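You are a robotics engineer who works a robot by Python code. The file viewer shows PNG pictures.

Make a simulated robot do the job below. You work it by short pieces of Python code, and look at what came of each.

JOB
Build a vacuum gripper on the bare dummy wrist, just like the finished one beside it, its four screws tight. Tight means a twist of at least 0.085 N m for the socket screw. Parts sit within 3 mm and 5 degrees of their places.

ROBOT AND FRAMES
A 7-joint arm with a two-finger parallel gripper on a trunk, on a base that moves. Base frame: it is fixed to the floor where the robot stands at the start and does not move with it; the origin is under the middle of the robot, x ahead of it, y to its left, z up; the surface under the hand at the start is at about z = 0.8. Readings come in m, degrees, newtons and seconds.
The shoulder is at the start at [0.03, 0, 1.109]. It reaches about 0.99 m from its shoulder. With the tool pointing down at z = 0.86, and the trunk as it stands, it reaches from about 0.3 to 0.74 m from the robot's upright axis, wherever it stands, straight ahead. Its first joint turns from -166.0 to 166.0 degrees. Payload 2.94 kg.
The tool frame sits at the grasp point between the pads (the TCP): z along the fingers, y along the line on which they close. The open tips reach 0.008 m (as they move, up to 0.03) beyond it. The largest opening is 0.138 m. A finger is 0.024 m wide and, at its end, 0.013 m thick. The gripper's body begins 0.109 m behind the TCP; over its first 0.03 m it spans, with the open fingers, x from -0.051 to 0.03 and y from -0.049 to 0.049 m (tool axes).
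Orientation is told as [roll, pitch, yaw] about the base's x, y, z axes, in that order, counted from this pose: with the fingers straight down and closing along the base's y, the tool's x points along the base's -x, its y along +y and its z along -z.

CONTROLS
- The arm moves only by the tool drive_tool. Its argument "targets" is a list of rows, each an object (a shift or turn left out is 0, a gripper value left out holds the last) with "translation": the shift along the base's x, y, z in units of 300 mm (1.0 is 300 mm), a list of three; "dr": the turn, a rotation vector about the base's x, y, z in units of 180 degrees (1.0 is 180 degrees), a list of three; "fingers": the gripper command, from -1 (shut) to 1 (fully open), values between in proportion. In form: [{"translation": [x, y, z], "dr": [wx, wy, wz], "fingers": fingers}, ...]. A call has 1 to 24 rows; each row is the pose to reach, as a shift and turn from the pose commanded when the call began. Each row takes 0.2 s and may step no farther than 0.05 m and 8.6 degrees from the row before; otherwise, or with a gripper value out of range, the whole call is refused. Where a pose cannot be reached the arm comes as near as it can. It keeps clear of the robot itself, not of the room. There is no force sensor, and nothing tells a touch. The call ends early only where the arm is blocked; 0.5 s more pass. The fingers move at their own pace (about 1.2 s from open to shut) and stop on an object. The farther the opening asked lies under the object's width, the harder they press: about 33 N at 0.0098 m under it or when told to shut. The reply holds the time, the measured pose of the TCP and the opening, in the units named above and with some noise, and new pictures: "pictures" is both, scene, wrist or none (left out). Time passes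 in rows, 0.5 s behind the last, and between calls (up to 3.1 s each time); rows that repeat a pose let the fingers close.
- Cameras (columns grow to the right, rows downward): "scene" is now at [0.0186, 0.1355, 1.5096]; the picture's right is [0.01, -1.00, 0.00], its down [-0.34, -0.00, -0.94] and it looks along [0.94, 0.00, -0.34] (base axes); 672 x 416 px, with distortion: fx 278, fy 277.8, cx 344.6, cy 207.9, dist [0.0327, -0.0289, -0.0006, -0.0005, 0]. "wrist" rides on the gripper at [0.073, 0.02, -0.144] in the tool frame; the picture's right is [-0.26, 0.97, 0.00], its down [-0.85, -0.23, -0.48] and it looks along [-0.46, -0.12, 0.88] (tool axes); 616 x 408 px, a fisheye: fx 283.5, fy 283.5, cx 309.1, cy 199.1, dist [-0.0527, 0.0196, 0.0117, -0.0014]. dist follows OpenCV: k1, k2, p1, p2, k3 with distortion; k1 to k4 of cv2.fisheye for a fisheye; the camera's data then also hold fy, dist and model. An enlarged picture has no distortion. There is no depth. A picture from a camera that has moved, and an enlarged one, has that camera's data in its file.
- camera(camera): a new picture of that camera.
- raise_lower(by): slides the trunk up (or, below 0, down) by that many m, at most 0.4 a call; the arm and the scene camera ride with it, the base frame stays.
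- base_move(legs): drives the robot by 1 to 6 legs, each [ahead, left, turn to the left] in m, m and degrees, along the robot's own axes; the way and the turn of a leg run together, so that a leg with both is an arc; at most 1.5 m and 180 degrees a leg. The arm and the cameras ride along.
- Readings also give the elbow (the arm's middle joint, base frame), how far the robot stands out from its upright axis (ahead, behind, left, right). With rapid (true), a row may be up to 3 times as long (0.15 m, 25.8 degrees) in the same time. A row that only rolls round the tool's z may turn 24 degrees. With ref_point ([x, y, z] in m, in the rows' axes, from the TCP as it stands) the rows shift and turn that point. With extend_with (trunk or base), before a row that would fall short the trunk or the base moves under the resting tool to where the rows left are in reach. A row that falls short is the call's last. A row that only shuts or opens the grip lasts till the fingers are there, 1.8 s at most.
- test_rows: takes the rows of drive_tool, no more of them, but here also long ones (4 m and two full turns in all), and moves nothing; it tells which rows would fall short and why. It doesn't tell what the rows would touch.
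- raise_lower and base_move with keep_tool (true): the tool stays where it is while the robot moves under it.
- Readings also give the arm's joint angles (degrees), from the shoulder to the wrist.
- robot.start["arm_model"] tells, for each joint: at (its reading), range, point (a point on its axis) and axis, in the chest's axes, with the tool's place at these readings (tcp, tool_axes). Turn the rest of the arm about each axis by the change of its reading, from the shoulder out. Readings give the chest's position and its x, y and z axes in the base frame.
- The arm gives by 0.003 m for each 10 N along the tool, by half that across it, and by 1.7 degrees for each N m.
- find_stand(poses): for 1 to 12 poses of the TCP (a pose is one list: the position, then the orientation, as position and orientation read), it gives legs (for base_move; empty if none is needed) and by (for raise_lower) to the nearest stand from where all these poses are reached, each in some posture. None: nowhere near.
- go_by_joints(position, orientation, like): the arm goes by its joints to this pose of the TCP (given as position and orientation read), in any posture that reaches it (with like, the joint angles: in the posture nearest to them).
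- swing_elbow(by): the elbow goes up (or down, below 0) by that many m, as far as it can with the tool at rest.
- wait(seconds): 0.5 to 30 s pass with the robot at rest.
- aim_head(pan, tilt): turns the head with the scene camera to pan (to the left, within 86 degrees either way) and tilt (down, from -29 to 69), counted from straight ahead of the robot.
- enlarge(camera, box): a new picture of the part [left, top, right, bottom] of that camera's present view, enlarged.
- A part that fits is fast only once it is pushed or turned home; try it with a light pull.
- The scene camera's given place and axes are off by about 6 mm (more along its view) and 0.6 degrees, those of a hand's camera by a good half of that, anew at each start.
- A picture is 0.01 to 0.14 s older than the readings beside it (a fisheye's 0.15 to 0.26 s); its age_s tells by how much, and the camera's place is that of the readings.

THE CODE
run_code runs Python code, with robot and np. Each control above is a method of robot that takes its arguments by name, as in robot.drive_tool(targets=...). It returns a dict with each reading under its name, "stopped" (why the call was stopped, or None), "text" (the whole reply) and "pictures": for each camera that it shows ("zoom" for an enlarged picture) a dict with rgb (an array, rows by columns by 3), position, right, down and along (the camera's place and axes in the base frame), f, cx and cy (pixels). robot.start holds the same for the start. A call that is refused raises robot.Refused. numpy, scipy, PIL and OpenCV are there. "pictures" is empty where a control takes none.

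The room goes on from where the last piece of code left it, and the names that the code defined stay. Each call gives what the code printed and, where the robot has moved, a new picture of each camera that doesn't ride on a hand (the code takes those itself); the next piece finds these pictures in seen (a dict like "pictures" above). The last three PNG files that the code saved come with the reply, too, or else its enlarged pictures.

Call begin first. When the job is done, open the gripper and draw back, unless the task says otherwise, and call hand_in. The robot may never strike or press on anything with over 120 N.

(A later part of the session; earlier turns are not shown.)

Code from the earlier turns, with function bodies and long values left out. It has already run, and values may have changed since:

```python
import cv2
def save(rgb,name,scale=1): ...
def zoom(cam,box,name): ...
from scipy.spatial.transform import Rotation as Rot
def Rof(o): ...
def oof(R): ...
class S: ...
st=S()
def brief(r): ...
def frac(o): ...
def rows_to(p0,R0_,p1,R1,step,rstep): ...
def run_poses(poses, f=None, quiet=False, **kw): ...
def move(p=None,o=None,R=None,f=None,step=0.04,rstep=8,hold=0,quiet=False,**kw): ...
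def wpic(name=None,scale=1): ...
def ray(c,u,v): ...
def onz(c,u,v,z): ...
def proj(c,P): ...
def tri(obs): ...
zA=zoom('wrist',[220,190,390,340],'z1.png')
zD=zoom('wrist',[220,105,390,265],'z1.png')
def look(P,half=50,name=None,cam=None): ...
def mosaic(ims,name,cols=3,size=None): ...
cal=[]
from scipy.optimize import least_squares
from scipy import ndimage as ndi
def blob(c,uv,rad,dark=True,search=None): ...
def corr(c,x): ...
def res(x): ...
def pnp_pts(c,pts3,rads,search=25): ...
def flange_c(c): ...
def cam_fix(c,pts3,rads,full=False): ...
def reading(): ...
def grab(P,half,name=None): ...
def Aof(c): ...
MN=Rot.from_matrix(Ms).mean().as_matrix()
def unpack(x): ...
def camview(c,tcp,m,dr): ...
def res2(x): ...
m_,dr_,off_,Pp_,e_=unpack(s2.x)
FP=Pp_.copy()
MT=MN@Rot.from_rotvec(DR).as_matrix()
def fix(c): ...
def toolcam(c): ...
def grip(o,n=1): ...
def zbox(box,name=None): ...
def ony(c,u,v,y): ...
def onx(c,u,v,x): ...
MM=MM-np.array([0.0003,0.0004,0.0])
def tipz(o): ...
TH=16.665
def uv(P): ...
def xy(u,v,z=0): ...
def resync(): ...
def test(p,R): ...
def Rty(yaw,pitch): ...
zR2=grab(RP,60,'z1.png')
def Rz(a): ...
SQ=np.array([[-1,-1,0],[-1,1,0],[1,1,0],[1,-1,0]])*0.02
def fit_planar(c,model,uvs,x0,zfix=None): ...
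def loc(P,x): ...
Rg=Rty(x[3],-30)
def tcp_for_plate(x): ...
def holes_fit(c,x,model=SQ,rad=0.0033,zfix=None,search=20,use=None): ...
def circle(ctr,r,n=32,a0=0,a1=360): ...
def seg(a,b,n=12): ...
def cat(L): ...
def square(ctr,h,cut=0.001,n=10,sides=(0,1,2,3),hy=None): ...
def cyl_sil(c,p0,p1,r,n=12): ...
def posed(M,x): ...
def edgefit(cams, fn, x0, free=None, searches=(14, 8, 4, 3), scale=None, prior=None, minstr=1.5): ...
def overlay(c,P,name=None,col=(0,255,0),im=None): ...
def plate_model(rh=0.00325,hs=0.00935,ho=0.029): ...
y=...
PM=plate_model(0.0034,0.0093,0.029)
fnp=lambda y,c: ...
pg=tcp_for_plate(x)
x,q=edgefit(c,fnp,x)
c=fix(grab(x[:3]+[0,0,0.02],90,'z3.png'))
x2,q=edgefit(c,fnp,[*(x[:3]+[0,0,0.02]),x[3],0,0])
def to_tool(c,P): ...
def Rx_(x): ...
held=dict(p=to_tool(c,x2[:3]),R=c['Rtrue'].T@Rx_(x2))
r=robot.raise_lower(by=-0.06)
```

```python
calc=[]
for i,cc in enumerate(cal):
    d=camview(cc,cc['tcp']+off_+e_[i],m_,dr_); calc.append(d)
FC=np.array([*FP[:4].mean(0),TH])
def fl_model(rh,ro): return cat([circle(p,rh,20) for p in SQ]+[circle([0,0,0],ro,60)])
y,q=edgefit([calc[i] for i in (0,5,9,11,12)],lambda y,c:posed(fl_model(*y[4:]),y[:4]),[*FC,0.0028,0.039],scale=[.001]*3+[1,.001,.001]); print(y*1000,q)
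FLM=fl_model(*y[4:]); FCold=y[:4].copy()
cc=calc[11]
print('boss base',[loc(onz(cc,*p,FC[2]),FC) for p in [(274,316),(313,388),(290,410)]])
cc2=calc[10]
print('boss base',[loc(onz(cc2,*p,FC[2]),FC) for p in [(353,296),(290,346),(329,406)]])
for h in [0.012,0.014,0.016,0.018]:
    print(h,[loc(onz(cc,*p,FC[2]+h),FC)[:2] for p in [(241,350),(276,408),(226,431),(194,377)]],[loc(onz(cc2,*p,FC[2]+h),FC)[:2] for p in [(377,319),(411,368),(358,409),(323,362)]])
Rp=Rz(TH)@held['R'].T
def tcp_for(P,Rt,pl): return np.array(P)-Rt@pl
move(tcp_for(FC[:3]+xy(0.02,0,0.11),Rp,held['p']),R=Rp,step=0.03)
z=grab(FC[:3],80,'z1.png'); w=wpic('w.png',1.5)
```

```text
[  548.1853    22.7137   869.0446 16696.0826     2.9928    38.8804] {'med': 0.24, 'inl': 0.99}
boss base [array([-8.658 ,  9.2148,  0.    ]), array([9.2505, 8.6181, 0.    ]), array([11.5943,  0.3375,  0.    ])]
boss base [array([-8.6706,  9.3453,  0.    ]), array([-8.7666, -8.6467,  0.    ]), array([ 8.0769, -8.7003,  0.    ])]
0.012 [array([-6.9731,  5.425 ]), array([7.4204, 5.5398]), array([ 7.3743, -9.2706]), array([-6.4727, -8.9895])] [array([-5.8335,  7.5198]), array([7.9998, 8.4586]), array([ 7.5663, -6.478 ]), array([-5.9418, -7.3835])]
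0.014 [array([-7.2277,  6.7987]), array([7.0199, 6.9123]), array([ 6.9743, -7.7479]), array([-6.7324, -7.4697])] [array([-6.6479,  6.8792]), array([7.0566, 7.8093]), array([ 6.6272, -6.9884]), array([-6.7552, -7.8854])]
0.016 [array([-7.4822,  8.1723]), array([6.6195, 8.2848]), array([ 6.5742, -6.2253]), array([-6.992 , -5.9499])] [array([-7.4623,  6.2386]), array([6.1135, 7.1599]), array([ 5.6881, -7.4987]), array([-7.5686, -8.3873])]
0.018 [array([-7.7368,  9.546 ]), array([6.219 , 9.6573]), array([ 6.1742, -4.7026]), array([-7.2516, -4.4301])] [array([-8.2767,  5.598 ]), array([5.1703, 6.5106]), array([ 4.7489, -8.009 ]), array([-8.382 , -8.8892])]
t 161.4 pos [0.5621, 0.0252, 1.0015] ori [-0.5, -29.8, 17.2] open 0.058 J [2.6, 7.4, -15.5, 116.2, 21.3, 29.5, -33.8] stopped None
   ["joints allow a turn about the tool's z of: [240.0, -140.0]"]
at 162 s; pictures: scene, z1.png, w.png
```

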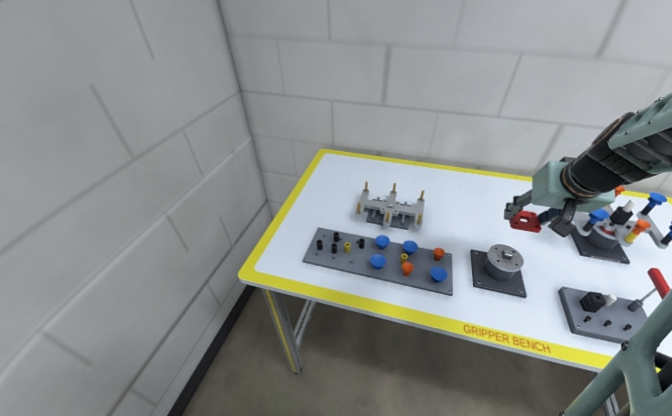

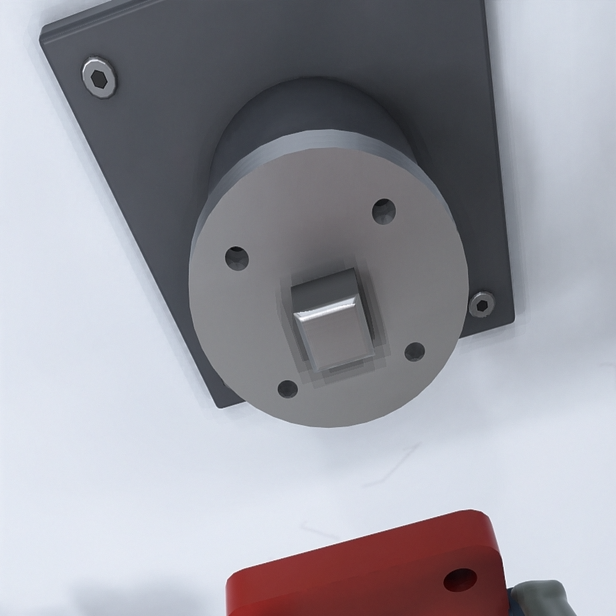

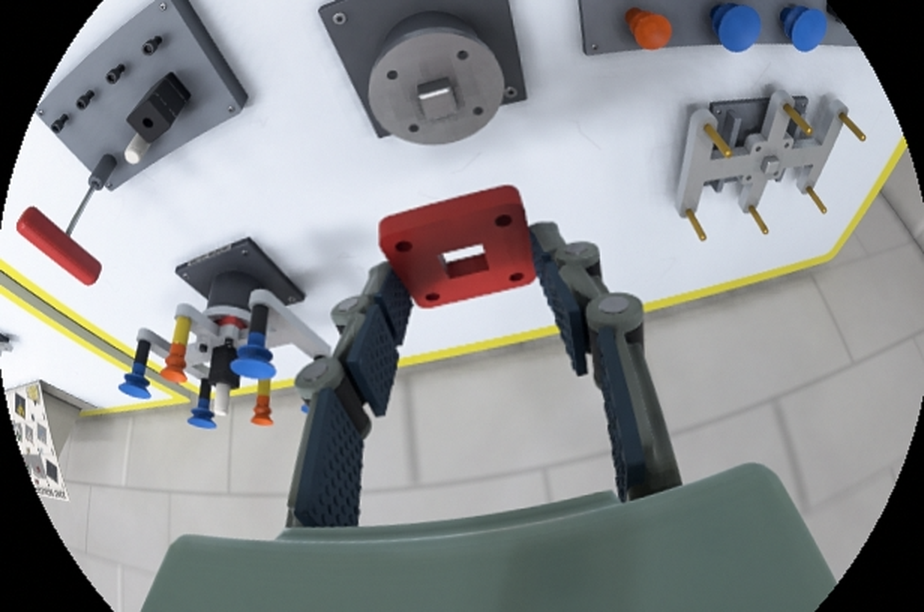

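```python
def base_model(zb,rb,zp,hp): return cat([circle([*(p[:2]*2.4),zb],rb,16) for p in SQ]+[square([0,0,zp],hp,0.006,14)])
def hull_mask(c,Ps,m=None,grow=5):
    m=np.zeros(c['rgb'].shape[:2],np.uint8) if m is None else m
    for P in Ps:
        P=np.array(P); P=P[(P-c['position'])@c['along']>0.02]
        if len(P)<3: continue
        h=cv2.convexHull(np.clip(proj(c,P),-20000,20000).astype(np.int32)); cv2.fillConvexPoly(m,h,1); 
        if grow: cv2.polylines(m,[h],True,1,2*grow)
    return m
def boxpts(x0,x1,y0,y1,z0,z1): return np.array([[a,b,c] for a in (x0,x1) for b in (y0,y1) for c in (z0,z1)])
def cylpts(p,r,z0,z1): return np.concatenate([circle([p[0],p[1],z0],r,24)[0],circle([p[0],p[1],z1],r,24)[0]])
def finger_hulls(c,o):
    t=tipz(o); L=[]
    for s in (1,-1):
        L.append(boxpts(-.0125,.0125,s*(o/2-.0005),s*(o/2+.014),t-0.022,t))
        L.append(boxpts(-.0135,.0135,s*(o/2-.0005),s*(o/2+.024),t-0.075,t-0.018))
        L.append(np.concatenate([boxpts(-.0135,.0135,s*(o/2+.003),s*(o/2+.024),t-0.075,t-0.06),boxpts(-.0135,.0135,s*0.015,s*0.045,-0.109,-0.105)]))
    return [c['tcp_est']+l@c['Rtrue'].T for l in L]
def visible(c,P,m):
    uv=np.round(proj(c,P)).astype(int); h,w=m.shape
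    ins=(uv[:,0]>=0)&(uv[:,0]<w)&(uv[:,1]>=0)&(uv[:,1]<h)
    ok=np.zeros(len(P),bool); ok[ins]=m[uv[ins,1],uv[ins,0]]==0; return ok
def sub(M,ok): return M[0][ok],M[1][ok]
cs=[calc[i] for i in (0,1,5,8,12)]
def fb(y,c): return posed(base_model(*y),FCold)
y,q=edgefit(cs,fb,[-0.058,0.0045,-0.0595,0.058],scale=[.001]*4,searches=(6,4,3)); print(y*1000,q)
BSM=base_model(*y); overlay(cs[-1],fb(y,None)[0],'z1.png')
def fit_station(c,x0,occ=(),searches=(14,8,4,3),top=True,show=None):
    m=hull_mask(c,list(occ)); L=[]
    if top: L.append(sub(FLM,visible(c,posed(FLM,x0)[0],hull_mask(c,[x0[:3]+boxpts(-.009,.009,-.009,.009,0,.015)@Rz(x0[3]).T],m.copy()))))
    m2=hull_mask(c,[cylpts(x0,0.04,x0[2]-0.008,x0[2]),cylpts(x0,0.033,x0[2]-0.06,x0[2])],m.copy())
    L.append(sub(BSM,visible(c,posed(BSM,x0)[0],m2))); M=cat(L)
    x,q=edgefit(c,lambda y,c:posed(M,y),x0,searches=searches); q['n']=len(M[0])
    if show is not None: overlay(c,posed(M,x)[0],im=show)
    return x,q
c=fix(z); im=c['rgb'].copy()
print(proj(c,FC[:3]+SQ@Rz(TH).T))
x,e=fit_planar(c,SQ,[(237,258),(384,211),(414,351),(287,389)],FC); print(x,e)
FC,q=fit_station(c,x,show=im,searches=(6,4,3)); print(FC,q); save(im,'z2.png')
```

```text
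[-58.7493   4.2514 -57.8429  58.5916] {'med': 0.51, 'inl': 0.72}
[[229.9467 261.7742]
 [375.6978 215.2512]
 [407.3984 354.2082]
 [281.2449 391.2392]]
[ 0.5469  0.0246  0.8697 16.5976] 0.2902261003002681
[ 0.5467  0.0245  0.8701 16.7056] {'med': 0.22, 'inl': 0.9, 'n': 200}
at 162 s; pictures: z1.png, z2.png
```

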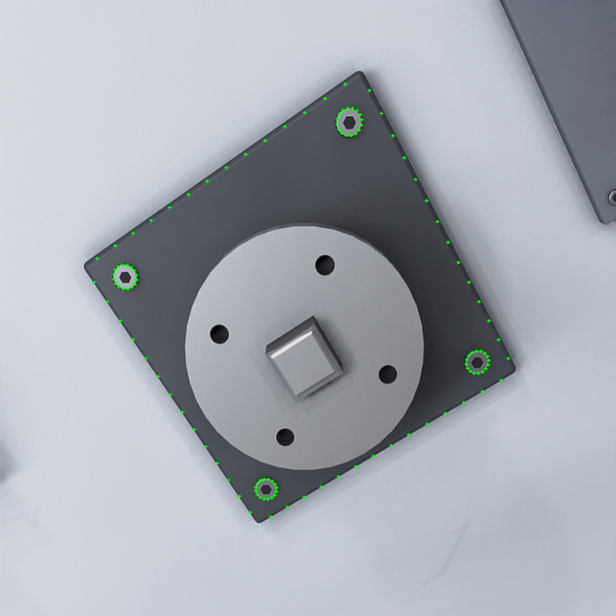

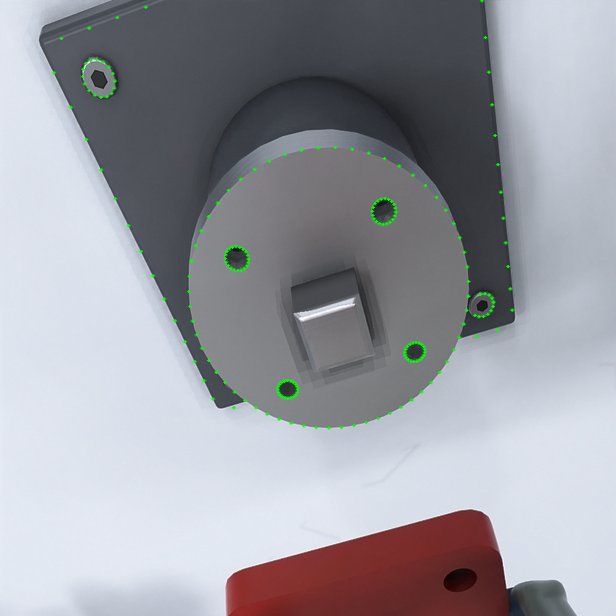

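```python
FLM=fl_model(0.003,0.03895)
def bolt_model(zb,rb): return cat([circle([*(p[:2]*2.4),zb],rb,20) for p in SQ])
vals=[]
for i in (0,1,2,5,7,8,9,11,12):
    cc=calc[i]
    def fb(y,c):
        M=cat([fl_model(y[6],y[7]),bolt_model(y[4],y[5])]); return posed(M,y[:4])
    y,q=edgefit(cc,fb,[*FCold,-0.0585,0.00425,0.003,0.039],scale=[.001]*3+[1]+[.001]*4,searches=(4,3,2)); vals.append(y[4:]); print(y[4:]*1000,q)
v=np.median(vals,0); FLM=fl_model(v[2],v[3]); BSM=bolt_model(v[0],v[1])
def held_pose(c):
    P=c['tcp_est']+c['Rtrue']@held['p']; e=Rot.from_matrix(c['Rtrue']@held['R']).as_euler('xyz',degrees=True)
    return np.array([*P,e[2],e[0],e[1]])
def meas_plate(name=None):
    global FC
    c=fix(grab((st.p+st.R@held['p'])-[0,0,0.02],100)); im=c['rgb'].copy()
    fh=finger_hulls(c,0.058); xp=held_pose(c)
    M=sub(PM,visible(c,posed(PM,xp)[0],hull_mask(c,fh,grow=2)))
    xp,q=edgefit(c,lambda y,c:posed(M,y),xp,searches=(8,4,3)); overlay(c,posed(M,xp)[0],im=im,col=(255,255,0))
    held['p']=to_tool(c,xp[:3]); held['R']=c['Rtrue'].T@Rx_(xp)
    xf,q2=fit_station(c,FC,fh+[xp[:3]+boxpts(-.029,.029,-.029,.029,-.01,0)@Rx_(xp).T],show=im)
    if name: save(im,name)
    print('plate',xp,q,'\nflange',xf,q2,'\n d(mm)',(xp[:3]-xf[:3])*1000,'dyaw',xp[3]-xf[3]); FC=xf
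    return xp,xf
Rp=Rz(FC[3])@held['R'].T
move(tcp_for(FC[:3]+[0,0,0.05],Rp,held['p']),R=Rp,step=0.02)
xp,xf=meas_plate('z1.png')
```

```text
[-58.6603   4.323    3.0016  38.9375] {'med': 0.23, 'inl': 0.95}
[-58.7097   4.3115   3.023   38.9426] {'med': 0.02, 'inl': 0.93}
[-59.1183   4.308    3.0208  38.9103] {'med': 0.24, 'inl': 0.92}
[-58.4607   4.1908   2.9928  39.0203] {'med': 0.02, 'inl': 0.93}
[-58.9014   4.2703   2.9992  38.9271] {'med': 0.23, 'inl': 0.92}
[-58.539    4.2012   2.9883  39.0105] {'med': 0.24, 'inl': 1.0}
[-58.9325   4.4936   3.0192  38.8694] {'med': 0.08, 'inl': 0.8}
[-58.6999   4.2473   3.0174  38.9391] {'med': 0.03, 'inl': 0.82}
[-58.8447   4.241    2.9473  38.997 ] {'med': 0.22, 'inl': 1.0}
t 163.6 pos [0.5393, 0.0214, 0.9442] ori [-0.1, -29.8, 16.9] open 0.058 J [6.9, 9.7, -11.6, 124.5, 32.5, 20.3, -46.2] stopped None
   ["joints allow a turn about the tool's z of: [250.0, -210.0]"]
plate [ 0.5464  0.0245  0.9202 16.6884 -0.0046  0.3486] {'med': 0.04, 'inl': 1.0} 
flange [ 0.5477  0.0228  0.8688 16.6694] {'med': 0.22, 'inl': 0.89, 'n': 104} 
 d(mm) [-1.3108  1.6416 51.4073] dyaw 0.018947748568358236
at 164 s; pictures: scene, z1.png
```

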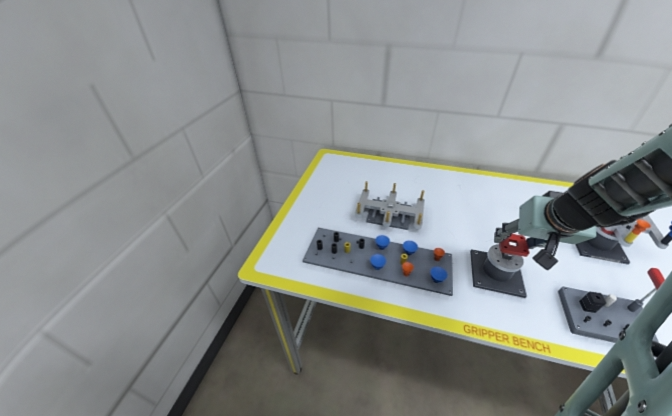

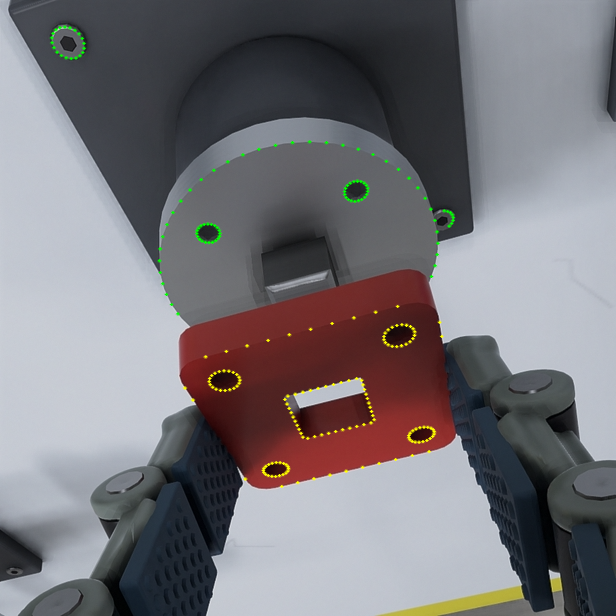

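```python
def align_step(xp,target_p,target_yaw,step=0.005,level=True,quiet=True):
    # move so that the held part (pose xp) goes to target
    dR=Rz(target_yaw)@Rx_(xp).T if level else Rz(target_yaw-xp[3])
    tcp=st.p+st.off
    newp=np.array(target_p)+dR@(tcp-xp[:3])-st.off
    return move(newp,R=dR@st.R,step=step,quiet=quiet)
align_step(xp,xf[:3]+[0,0,0.028],xf[3])
xp,xf=meas_plate('z1.png')
align_step(xp,xf[:3]+[0,0,0.027],xf[3])
xp,xf=meas_plate('z2.png')
```

```text
plate [ 0.5478  0.0229  0.8967 16.6408  0.0964 -0.074 ] {'med': 0.03, 'inl': 0.98} 
flange [ 0.5483  0.0226  0.8686 16.5984] {'med': 0.06, 'inl': 0.92, 'n': 99} 
 d(mm) [-0.484   0.2764 28.0953] dyaw 0.04243930636381066
plate [ 0.5483  0.0227  0.8956 16.6699  0.186  -0.0411] {'med': 0.03, 'inl': 0.98} 
flange [ 0.5487  0.0224  0.869  16.5413] {'med': 0.23, 'inl': 0.93, 'n': 98} 
 d(mm) [-0.4197  0.2543 26.5772] dyaw 0.128596923598014
at 167 s; pictures: scene, z1.png, z2.png
```

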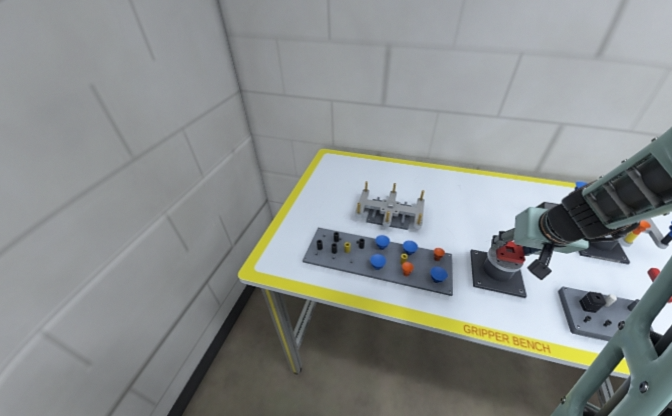

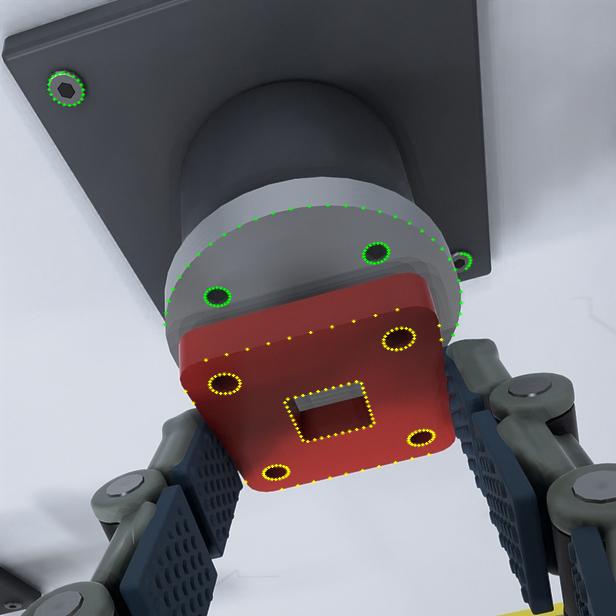

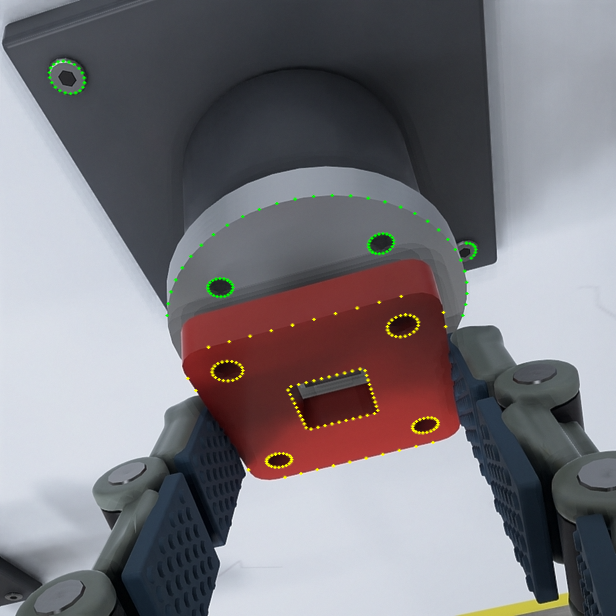

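```python
align_step(xp,xf[:3]+[0,0,0.020],xf[3],step=0.002)
xp,xf=meas_plate('z1.png')
if abs(xp[2]-xf[2]-0.020)<0.0015 and max(abs(xp[4:]))<1.5:
    move(st.p+[0,0,-0.005],step=0.002,quiet=True)
    xp,xf=meas_plate('z2.png')
```

```text
plate [ 0.5488  0.0223  0.8891 16.6392 -0.4301 -0.2535] {'med': 0.05, 'inl': 0.99} 
flange [ 0.5486  0.0219  0.8692 16.6823] {'med': 0.26, 'inl': 0.9, 'n': 71} 
 d(mm) [ 0.2776  0.3953 19.8294] dyaw -0.04311801575160601
plate [ 0.5488  0.0223  0.8841 16.6639 -0.356  -0.1394] {'med': 0.03, 'inl': 0.99} 
flange [ 0.5486  0.022   0.8695 16.6053] {'med': 0.23, 'inl': 0.89, 'n': 63} 
 d(mm) [ 0.1784  0.3674 14.5879] dyaw 0.05857347417840586
at 170 s; pictures: scene, z1.png, z2.png
```

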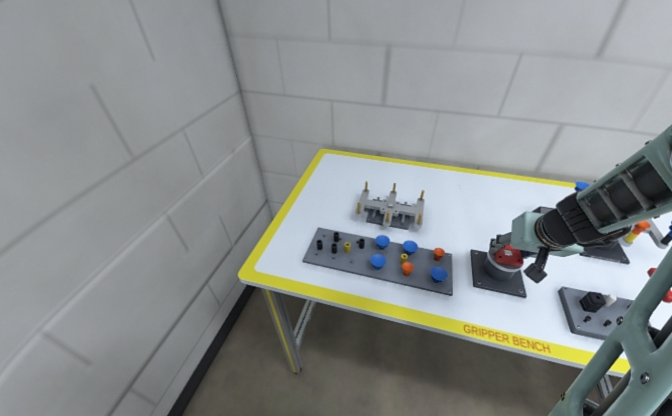

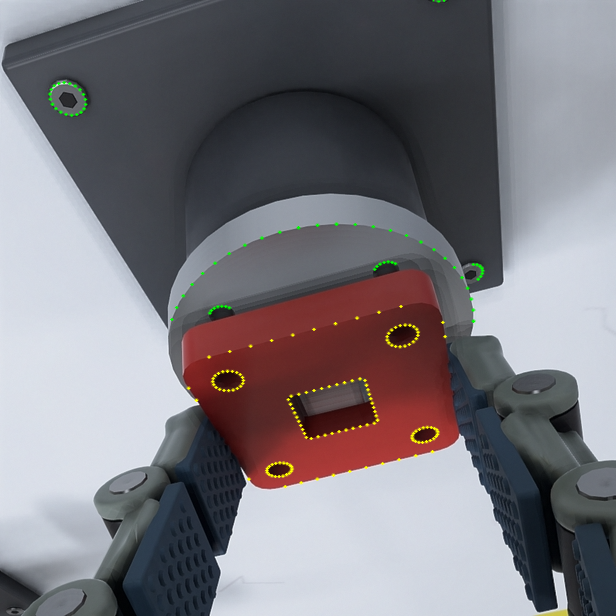

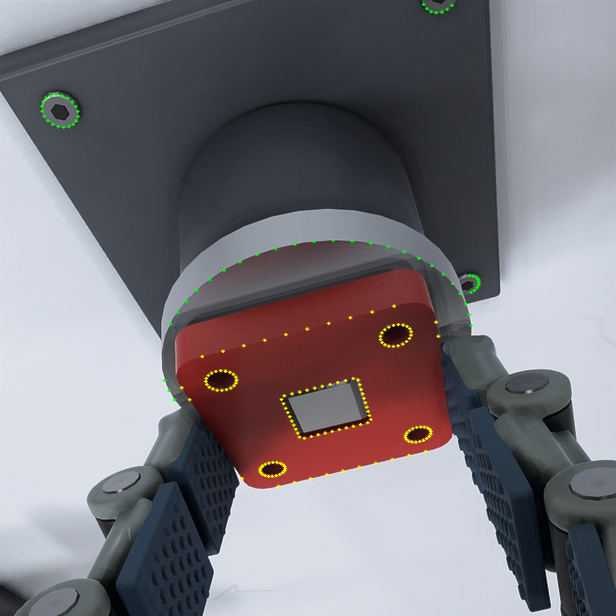

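```python
move(st.p+[0,0,-0.0045],step=0.0015,quiet=True)
xp,xf=meas_plate('z1.png')
move(st.p+[0,0,-0.002],step=0.001,quiet=True)
xp,xf=meas_plate('z2.png')
```

```text
plate [ 0.5488  0.0223  0.8796 16.7944 -0.3852 -0.1256] {'med': 0.17, 'inl': 0.83} 
flange [ 0.5486  0.0219  0.8694 16.7537] {'med': 0.24, 'inl': 0.89, 'n': 63} 
 d(mm) [ 0.143   0.3867 10.2105] dyaw 0.04068282536909251
plate [ 0.5487  0.0224  0.8776 16.7413 -0.1993 -0.1233] {'med': 0.17, 'inl': 0.87} 
flange [ 0.5486  0.0221  0.8675 16.781 ] {'med': 0.25, 'inl': 0.84, 'n': 64} 
 d(mm) [ 0.15    0.3485 10.084 ] dyaw -0.039639868545304324
at 172 s; pictures: scene, z1.png, z2.png
```

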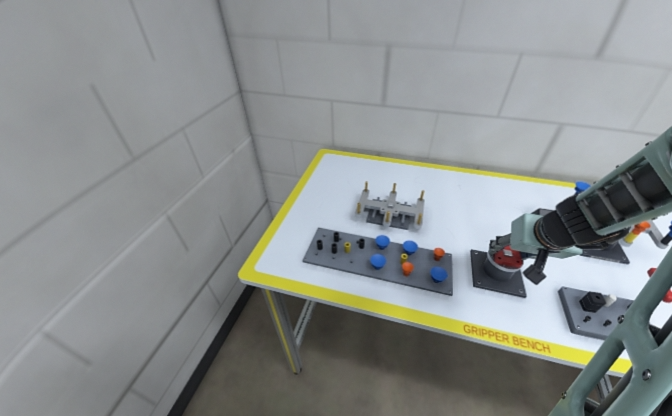

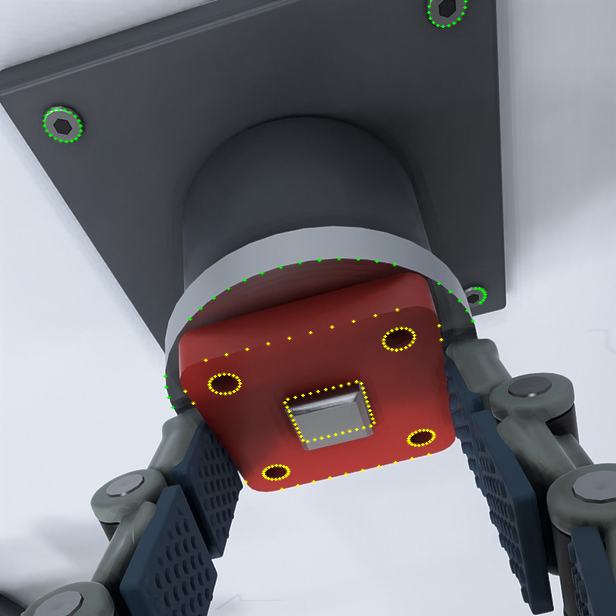

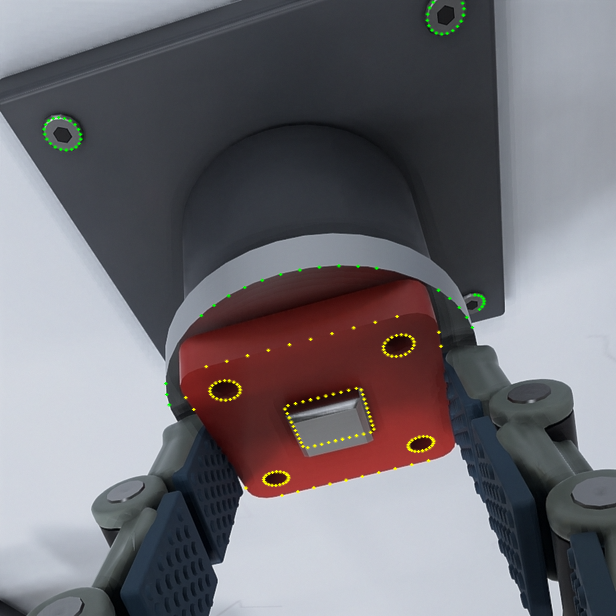

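```python
move(st.p+[0,0,0.0015],quiet=True)
grip(0.08)
move(st.p+[0,0,0.10],step=0.02,quiet=True)
move([0.55,0.02,1.02],o=[0,0,TH],f=frac(0.1))
z=grab(FC[:3],60,'z1.png'); c=fix(z); im=c['rgb'].copy()
xp,q=edgefit(c,fnp,[*(FC[:3]+[0,0,0.011]),FC[3]]); xf,q2=fit_station(c,FC+[0,0,0.001,0],[xp[:3]+boxpts(-.029,.029,-.029,.029,-.01,0)@Rx_(xp).T]); print(xp,xf,(xp-xf)*1000,q,q2); FC=xf
PC=np.array([0.80,-0.20,0.9])
move([0.66,-0.16,1.06],R=Rty(0,-12))
P1=grab(PC,110,'z2.png')
move([0.70,-0.30,1.06],R=Rty(35,-20))
P2=grab(PC,120,'z3.png')
```

```text
opening 0.0797
t 177.0 pos [0.5504, 0.0208, 1.0195] ori [0.0, 0.0, 16.7] open 0.0997 J [1.1, 22.8, -16.2, 86.1, 6.5, 72.1, -18.0] stopped None
   ["joints allow a turn about the tool's z of: [230.0, -160.0]"]
[ 0.5483  0.0215  0.8783 16.8366] [ 0.5481  0.021   0.8682 16.7756] [ 0.1858  0.5123 10.16   61.028 ] {'med': 0.21, 'inl': 0.84} {'med': 0.26, 'inl': 0.99, 'n': 128}
t 179.2 pos [0.6607, -0.1614, 1.0594] ori [0.3, -11.8, 0.0] open 0.0997 J [19.8, 35.8, -22.1, 61.1, 17.7, 74.5, -23.3] stopped None
   ["joints allow a turn about the tool's z of: [210.0, -160.0]"]
!!! STOP/SHORT
t 181.2 pos [0.6955, -0.2846, 1.0583] ori [-0.1, -19.4, 31.8] open 0.0997 J [44.8, 63.1, -11.6, 10.0, 28.0, 97.5, -58.2] stopped None
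   ['out of reach, approached as far as the arm can: row 5 (row 5: the arm is stretched; short by 0.015 m and 4.0 degrees)', "joints allow a turn about the tool's z of: [230.0, -110.0]"]
Traceback (most recent call last):
  File "code35", line 11, in <module>
    move([0.70,-0.30,1.06],R=Rty(35,-20))
    ~~~~^^^^^^^^^^^^^^^^^^^^^^^^^^^^^^^^^
  File "code3", line 40, in move
    return run_poses(poses,f,quiet,**kw)
  File "code3", line 33, in run_poses
    raise RuntimeError('stopped')
RuntimeError: stopped
at 181 s; pictures: scene, z1.png, z2.png
```

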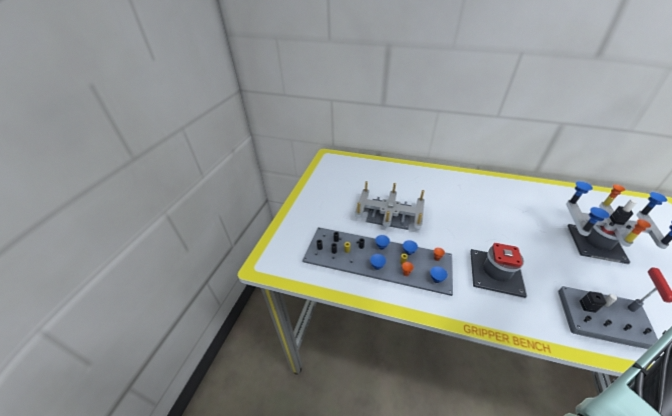

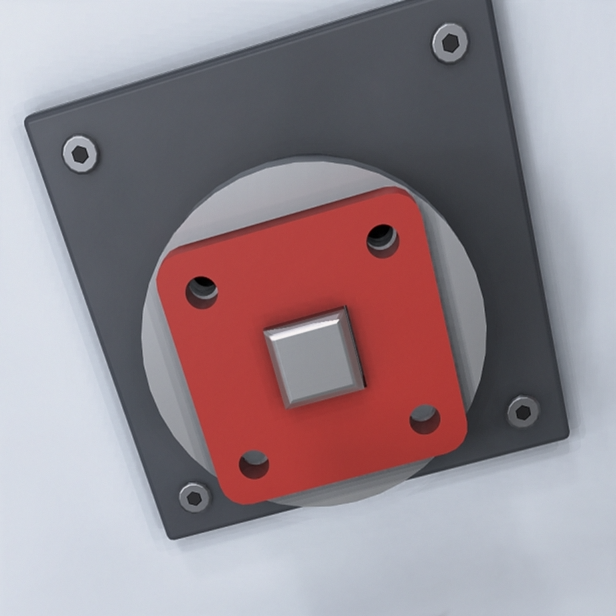

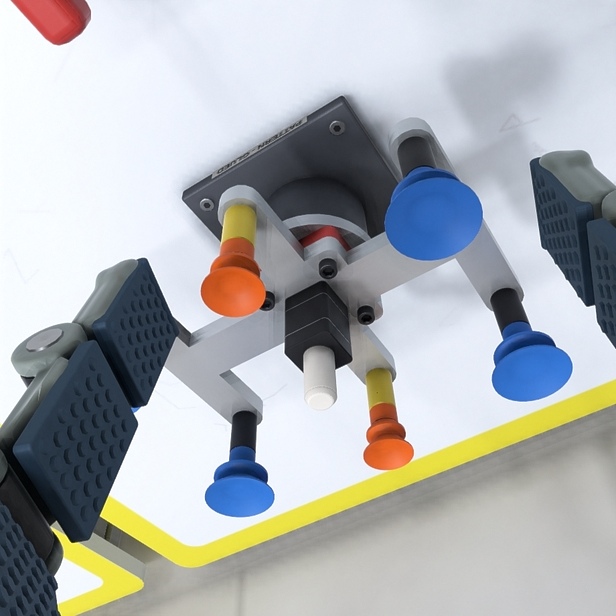

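```python
resync()
P2=grab(PC,120,'z3.png')
def given(c):
    A=Aof(c); Rt=A@MN.T; d=dict(c); d['Rtrue']=Rt
    d['tcp_est']=np.array(c['position'])-Rt@np.array([0.073,0.02,-0.144])
    d['position']=d['tcp_est']+Rt@MM; d['right'],d['down'],d['along']=(Rt@MT).T; return d
gA,gD,g1,g2=given(zA),given(zD),fix(P1),given(P2)
for n,a,d in [('blueNL',(401,206),(430,301)),('blueFL',(509,357),(525,409)),('blueNR',(93,359),(83,453)),('blueFR',(218,482),(220,521)),('orN',(222,268),(223,371)),('orF',(371,440),(375,477)),('sil',(301,375),(312,451)),('bolt1',(330,106),(307,118)),('bolt2',(202,176),(154,201)),('scr1',(314,246),(309,304)),('scr2',(352,295),(349,341))]:
    P,e=tri([(gA,*a),(gD,*d)]); print(n,P,uv(P),e)
```

```text
blueNL [ 0.7252 -0.1334  0.953 ] [ 0.6565 -0.3357  0.953 ] [1.29, 1.29]
blueFL [ 0.8282 -0.102   0.9565] [ 0.7641 -0.3352  0.9565] [1.1, 1.1]
blueNR [ 0.7802 -0.3066  0.9512] [ 0.6595 -0.5175  0.9512] [1.55, 1.55]
blueFR [ 0.8856 -0.275   0.9524] [ 0.7695 -0.5174  0.9524] [1.16, 1.16]
orN [ 0.7393 -0.2239  0.9523] [ 0.6441 -0.4265  0.9523] [1.37, 1.37]
orF [ 0.8743 -0.1842  0.9525] [ 0.7847 -0.4272  0.9525] [1.19, 1.19]
sil [ 0.8047 -0.2032  0.9646] [ 0.7126 -0.4255  0.9646] [1.27, 1.27]
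bolt1 [ 0.7437 -0.171   0.8173] [ 0.6634 -0.3771  0.8173] [1.63, 1.63]
bolt2 [ 0.7749 -0.2637  0.8132] [ 0.6668 -0.4749  0.8132] [1.88, 1.88]
scr1 [ 0.7781 -0.1898  0.9016] [ 0.691  -0.4049  0.9016] [1.46, 1.46]
scr2 [ 0.8168 -0.1785  0.9022] [ 0.7313 -0.4053  0.9022] [1.42, 1.42]
at 182 s; pictures: scene, z3.png
```

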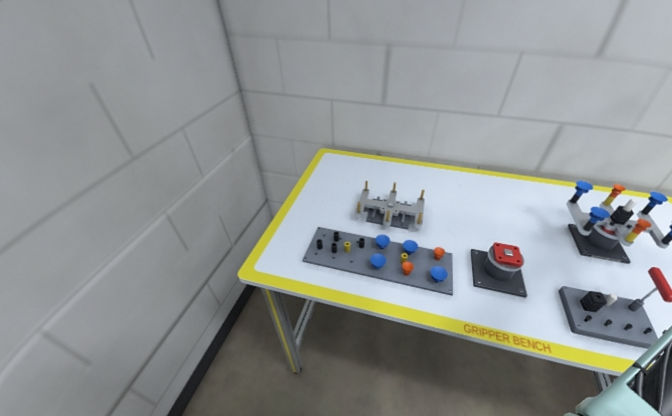

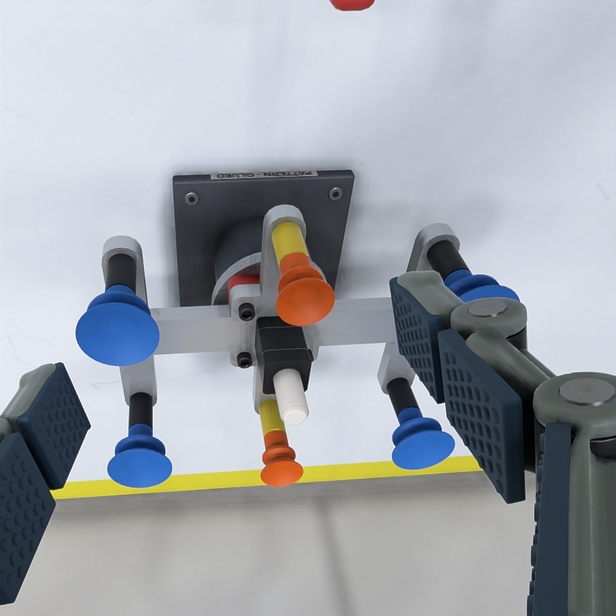

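```python
offlog=[]
def note_off():
    # running estimate of (true - my commanded) from readings in free air
    r=reading(); offlog.append(np.array(r['position'])-st.p); del offlog[:-12]; st.off=np.mean(offlog,0); return r
def go(p,R=None,f=None,**kw):
    R=st.R if R is None else R
    t=test(p,R)
    if 'every row' not in t: raise RuntimeError('not reachable: '+t)
    r=move(p,R=R,f=f,quiet=True,**kw); note_off(); brief(st.last); return r
go([0.56,-0.05,1.08],Rty(TH,0))
go([0.56,0.20,1.05])
FRc=np.array([0.60,0.345,0.85])
go([0.58,0.34,0.98],Rty(TH,0))
Fa=fix(grab(FRc,125,'z1.png')); Fa2=fix(look(FRc,50))
go([0.575,0.36,0.96],Rty(TH-90,-15))
Fb=fix(grab(FRc,140,'z2.png')); Fb2=fix(look(FRc,55,'z3.png'))
print(st.off)
```

```text
t 185.0 pos [0.5589, -0.0515, 1.0821] ori [0.2, 0.1, 16.4] open 0.0997 J [9.6, 23.0, -16.8, 75.4, 6.6, 82.7, -25.8] stopped None
t 187.4 pos [0.557, 0.1983, 1.0502] ori [0.1, 0.1, 16.5] open 0.0997 J [-11.4, 29.5, -9.8, 70.0, 5.0, 81.0, 2.3] stopped None
t 189.1 pos [0.5775, 0.3377, 0.9826] ori [0.2, 0.1, 16.5] open 0.0997 J [-19.4, 47.8, -7.3, 49.5, 5.6, 83.0, 14.0] stopped None
t 192.9 pos [0.5748, 0.3582, 0.9625] ori [0.0, -14.7, -73.4] open 0.0997 J [-32.0, 59.1, -27.2, 36.2, 8.9, 92.2, 106.4] stopped None
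[-0.0017 -0.0018  0.0019]
at 193 s; pictures: scene, z1.png, z2.png, z3.png
```

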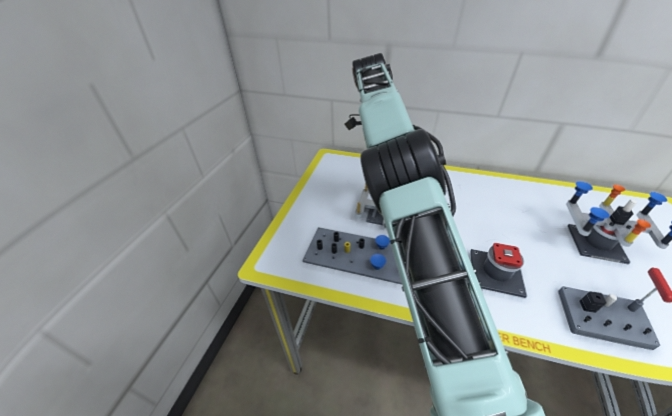

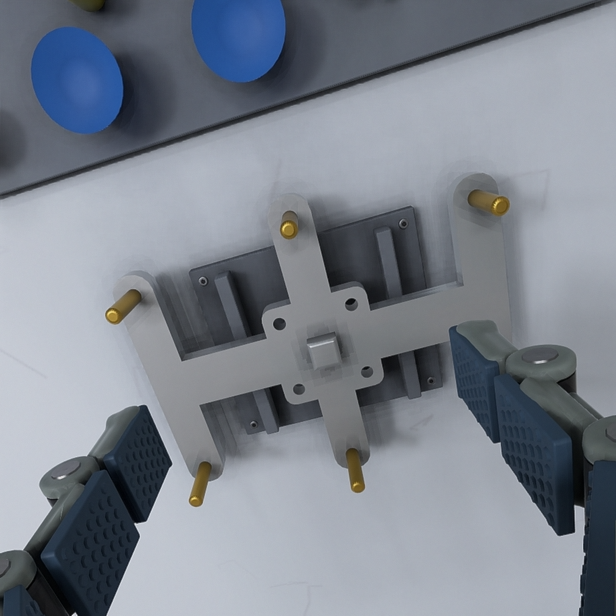

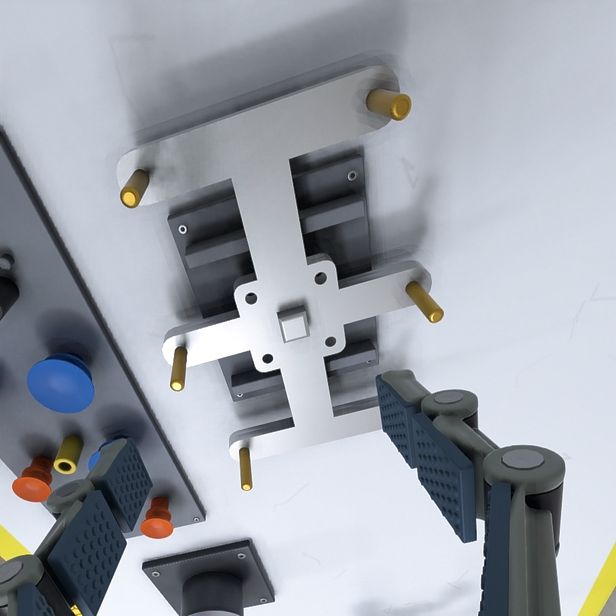

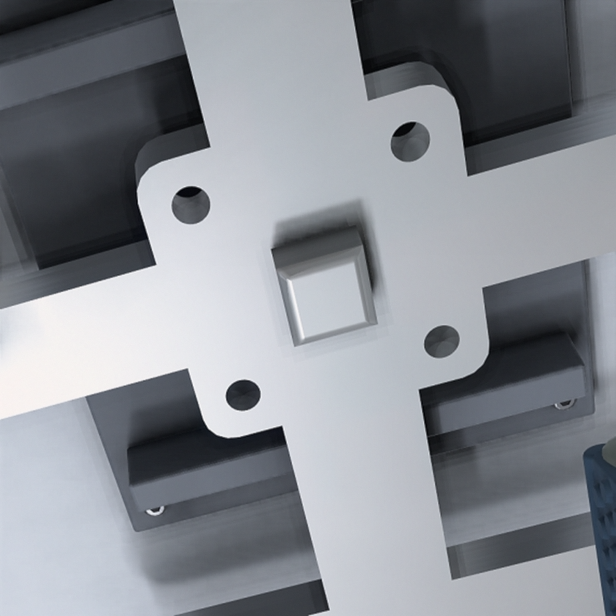

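```python
xb,e=fit_planar(Fb2,SQ,[(243,395),(191,205),(410,141),(441,341)],[*FRc,17]); print(xb,e)
xa,e=fit_planar(Fa,SQ,[(279,324),(351,304),(366,372),(298,389)],[*FRc,17]); print(xa,e)
for n,p in dict(c1=(209,147),c2=(367,100),c3=(468,176),c4=(482,288),c5=(418,389),c6=(283,426),c7=(187,369),c8=(155,266),c9=(452,579),bossb1=(272,249),bossb2=(358,226)).items(): print(n,loc(onz(Fb2,*p,xb[2]),xb))
for h in (0.008,0.01,0.012): print(h,[loc(onz(Fb2,*p,xb[2]+h),xb)[:2] for p in [(289,279),(355,262),(365,321),(303,337)]],[loc(onz(Fb2,*p,xb[2]+h-0.002),xb)[:2] for p in [(277,271),(361,247),(377,323),(295,346)]])
for h in (0.008,0.01,0.012): print('thick',h,loc(onz(Fb2,385,66,xb[2]-h),xb))
def shift(c,d): 
    e=dict(c); e['position']=c['position']+d; return e
Fa_=shift(Fa,xb[:3]-xa[:3])
for a,b in [((289,230),(177,385)),((501,206),(129,199)),((113,315),(246,486)),((196,501),None),((358,486),(436,316))]:
    if b: P,e=tri([(Fa_,*a),(Fb,*b)]); print(loc(P,xb),e)
print(loc(onz(Fb,400,105,xb[2]+0.04),xb))
```

```text
[ 0.6036  0.3513  0.8342 16.5778] 0.2936745989102574
[ 0.6044  0.3522  0.8338 16.4605] 0.22520886804503354
c1 [-14.2463  29.0263   0.    ]
c2 [13.9183 29.0971  0.    ]
c3 [29.1632 10.9478  0.    ]
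c4 [ 29.0287 -11.2582   0.    ]
c5 [ 13.9597 -29.1135   0.    ]
c6 [-13.8766 -29.3615   0.    ]
c7 [-29.1834 -11.3009   0.    ]
c8 [-29.3265  10.7887   0.    ]
c9 [ 14.0976 -79.0336   0.    ]
bossb1 [-7.7467  7.7587  0.    ]
bossb2 [8.3926 7.5075 0.    ]
0.008 [array([-6.0406,  5.113 ]), array([6.1247, 4.8392]), array([ 5.8316, -7.0605]), array([-5.9635, -6.8654])] [array([-7.8005,  6.2547]), array([7.8087, 6.3295]), array([ 8.0594, -9.2211]), array([-7.7921, -9.341 ])]
0.01 [array([-6.0577,  6.1084]), array([6.0046, 5.837 ]), array([ 5.714 , -5.9619]), array([-5.9813, -5.7685])] [array([-7.8027,  7.2322]), array([7.6755, 7.3064]), array([ 7.9241, -8.1136]), array([-7.7943, -8.2325])]
0.012 [array([-6.0748,  7.1039]), array([5.8845, 6.8348]), array([ 5.5964, -4.8634]), array([-5.999 , -4.6716])] [array([-7.8048,  8.2097]), array([7.5423, 8.2834]), array([ 7.7887, -7.0062]), array([-7.7965, -7.1241])]
thick 0.008 [18.7058 30.8337 -8.    ]
thick 0.01 [ 18.918   30.1053 -10.    ]
thick 0.012 [ 19.1302  29.3769 -12.    ]
[-69.875    0.3026  37.1771] [0.08, 0.08]
[-55.2493  89.9363  38.1142] [0.06, 0.06]
[-55.4011 -89.5394  36.9364] [0.07, 0.07]
[69.4447  0.4729 37.5174] [0.43, 0.43]
[53.8497 91.3614 40.    ]
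at 193 s; pictures: none, as the robot has not moved
```

```python
STEMS=np.array([[-55,-90,0],[-55,90,0],[55,90,0],[55,-90,0],[-70,0,0],[70,0,0]])*0.001
def frame_model(rh=0.0034,wb=0.014,wa=0.011,hub=0.029):
    L=[circle(p,rh,16) for p in SQ]
    for s in (1,-1):
        for t in (1,-1):
            L+=[seg([s*wb,t*0.032,0],[s*wb,t*0.076,0],10),seg([t*0.032,s*wa,0],[t*0.068,s*wa,0],8),
                seg([t*0.017,s*(0.09-wa),0],[t*0.054,s*(0.09-wa),0],8),seg([t*0.002,s*(0.09+wa),0],[t*0.054,s*(0.09+wa),0],8),
                seg([s*hub,t*0.013,0],[s*hub,t*0.022,0],4),seg([s*0.016,t*hub,0],[s*0.022,t*hub,0],3)]
    return cat(L)
def frame_occ(x,h=0.038,r=0.004,boss=True):
    R=Rx_(x); L=[x[:3]+cylpts(s,r,0,h)@R.T for s in STEMS]
    if boss: L.append(x[:3]+boxpts(-.008,.008,-.008,.008,0,.01)@R.T)
    return L
def fit_model(c,M,x0,occ=(),searches=(10,6,4,3),show=None,free=None,col=(0,255,0),grow=4):
    x0=np.array(x0,float); M=sub(M,visible(c,posed(M,x0)[0],hull_mask(c,list(occ),grow=grow)))
    x,q=edgefit(c,lambda y,c:posed(M,y),x0,searches=searches,free=free); q['n']=len(M[0])
    if show is not None: overlay(c,posed(M,x)[0],im=show,col=col)
    return x,q
for cc,x0 in [(Fb2,xb),(Fb,xb),(Fa,xa)]:
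    ok=visible(cc,posed(frame_model(),x0)[0],hull_mask(cc,frame_occ(x0)+finger_hulls(cc,0.1)))
    y,q=edgefit(cc,lambda y,c:posed(sub(frame_model(*y[4:]),ok),y[:4]),[*x0,0.0034,0.014,0.011,0.029],scale=[.001]*3+[1]+[.001]*4,searches=(4,3,2)); print(y[:4],y[4:]*1000,q)
FRM=frame_model()
im=Fb['rgb'].copy(); xfr,q=fit_model(Fb,FRM,xb,frame_occ(xb)+finger_hulls(Fb,0.1),show=im,searches=(4,3)); save(im,'z1.png')
# stems: radius and height
def stemfn(y,c):
    L=[]
    for i in (1,2,4,5):
        p=xfr[:3]+Rz(xfr[3])@STEMS[i]; L.append(cyl_sil(c,p+[0,0,0.006],p+[0,0,0.03],y[0]))
    return cat(L)
print(edgefit(Fb,stemfn,[0.004],scale=[.001],searches=(4,3)))
go([0.59,0.35,0.96],Rty(TH,0),f=frac(0.04))
go(xfr[:3]+[0,0,0.08],Rty(xfr[3],0))
c=fix(grab(xfr[:3],130)); im=c['rgb'].copy()
xfr,q=fit_model(c,FRM,xfr,frame_occ(xfr)+finger_hulls(c,0.04),show=im); print(xfr,q); save(im,'z2.png')
```

```text
[ 0.6036  0.3514  0.8344 16.5406] [ 3.4309 14.0371 11.0395 29.0418] {'med': 0.03, 'inl': 0.99}
[ 0.6035  0.3514  0.8343 16.5329] [ 3.1935 14.1277 11.0705 29.1761] {'med': 0.01, 'inl': 0.97}
[ 0.6045  0.3524  0.8334 16.6491] [ 3.2863 14.0918 11.0401 29.0967] {'med': 0.01, 'inl': 0.97}
(array([0.0039]), {'med': 0.24, 'inl': 0.98})
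t 196.7 pos [0.5897, 0.3492, 0.9604] ori [0.2, -0.1, 16.3] open 0.0396 J [-19.8, 51.8, -8.4, 46.0, 6.8, 82.4, 14.1] stopped None
t 198.0 pos [0.6016, 0.3524, 0.9145] ori [0.1, 0.1, 16.3] open 0.0396 J [-19.2, 55.9, -8.0, 45.8, 7.0, 78.7, 13.7] stopped None
[ 0.6056  0.3522  0.8348 16.6612] {'med': 0.13, 'inl': 0.96, 'n': 180}
at 198 s; pictures: scene, z1.png, z2.png
```

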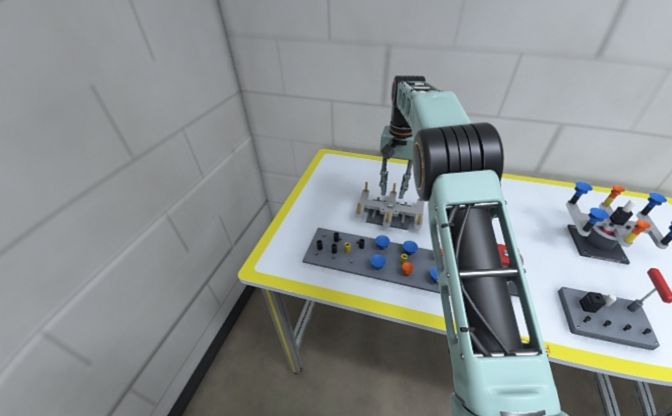

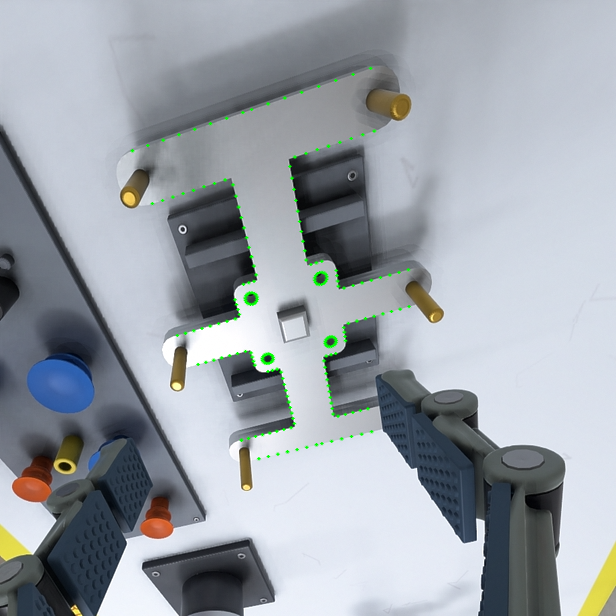

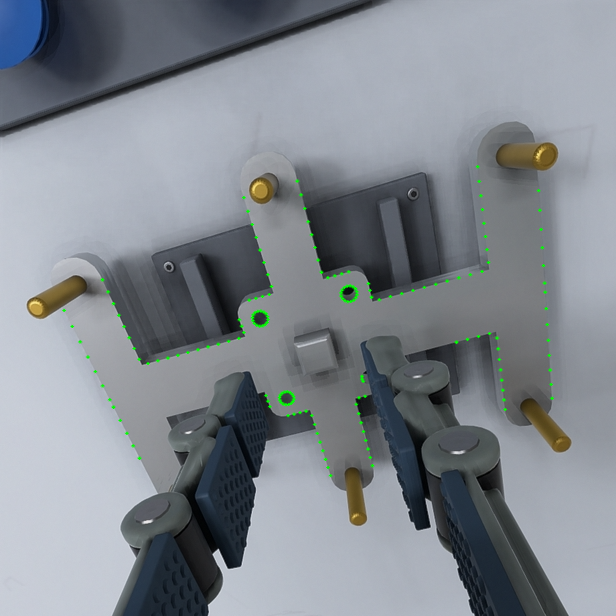

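```python
def servo(c,P,R=None,step=0.01,f=None,rot=True):
    Rn=st.R if (R is None or not rot) else R@c['Rtrue'].T@st.R
    return move(st.p+np.array(P)-c['tcp_est'],R=Rn,step=step,f=f,quiet=True)
def meas_frame(x0,o,name=None,half=130,dof6=False):
    c=fix(grab(x0[:3],half)); im=c['rgb'].copy()
    x0=list(x0)+[0,0] if (dof6 and len(x0)==4) else x0
    x,q=fit_model(c,FRM,x0,frame_occ(np.array(x0))+finger_hulls(c,o),show=im); print('frame',x,q,'in tool',to_tool(c,x[:3])*1000)
    if name: save(im,name)
    return c,x
servo(c,xfr[:3]+[0,0,0.043],Rty(xfr[3],0),f=frac(0.03))
c,xfr=meas_frame(xfr,0.03)
servo(c,xfr[:3]+[0,0,0.0310],Rty(xfr[3],0),step=0.003)
c,xfr=meas_frame(xfr,0.03,'z1.png')
servo(c,xfr[:3]+[0,0,0.0307],Rty(xfr[3],0),step=0.003)
grip(0.019); c,xfr=meas_frame(xfr,0.019)
grip(0.004)
c,xfr=meas_frame(xfr,0.016,'z2.png',dof6=True)
move(st.p+[0,0,0.008],step=0.002,quiet=True)
c,x6=meas_frame(xfr+[0,0,0.007,0,0,0],0.016,'z3.png'); brief(st.last)
```

```text
frame [ 0.6047  0.3525  0.8346 16.6509] {'med': 0.02, 'inl': 0.99, 'n': 153} in tool [ 0.7194  0.8536 43.1338]
frame [ 0.604   0.3522  0.8344 16.639 ] {'med': 0.02, 'inl': 0.98, 'n': 137} in tool [ 0.8449 -0.3035 31.2784]
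opening 0.0186
frame [ 0.604   0.3524  0.8345 16.6325] {'med': 0.04, 'inl': 0.98, 'n': 140} in tool [-0.1795  0.331  30.5926]
opening 0.0161
frame [ 0.6041  0.352   0.8346 16.5307  0.0785 -0.0065] {'med': 0.01, 'inl': 0.99, 'n': 141} in tool [-0.1843 -0.1663 30.4217]
frame [ 0.6042  0.3519  0.8426 16.5097 -0.0439  0.0052] {'med': 0.02, 'inl': 0.93, 'n': 151} in tool [-0.1873 -0.1405 30.4056]
t 207.5 pos [0.6054, 0.3533, 0.8733] ori [-0.3, 0.1, 16.2] open 0.0161 J [-19.4, 58.7, -7.9, 47.1, 6.7, 74.6, 13.9] stopped None
at 207 s; pictures: scene, z1.png, z2.png, z3.png
```

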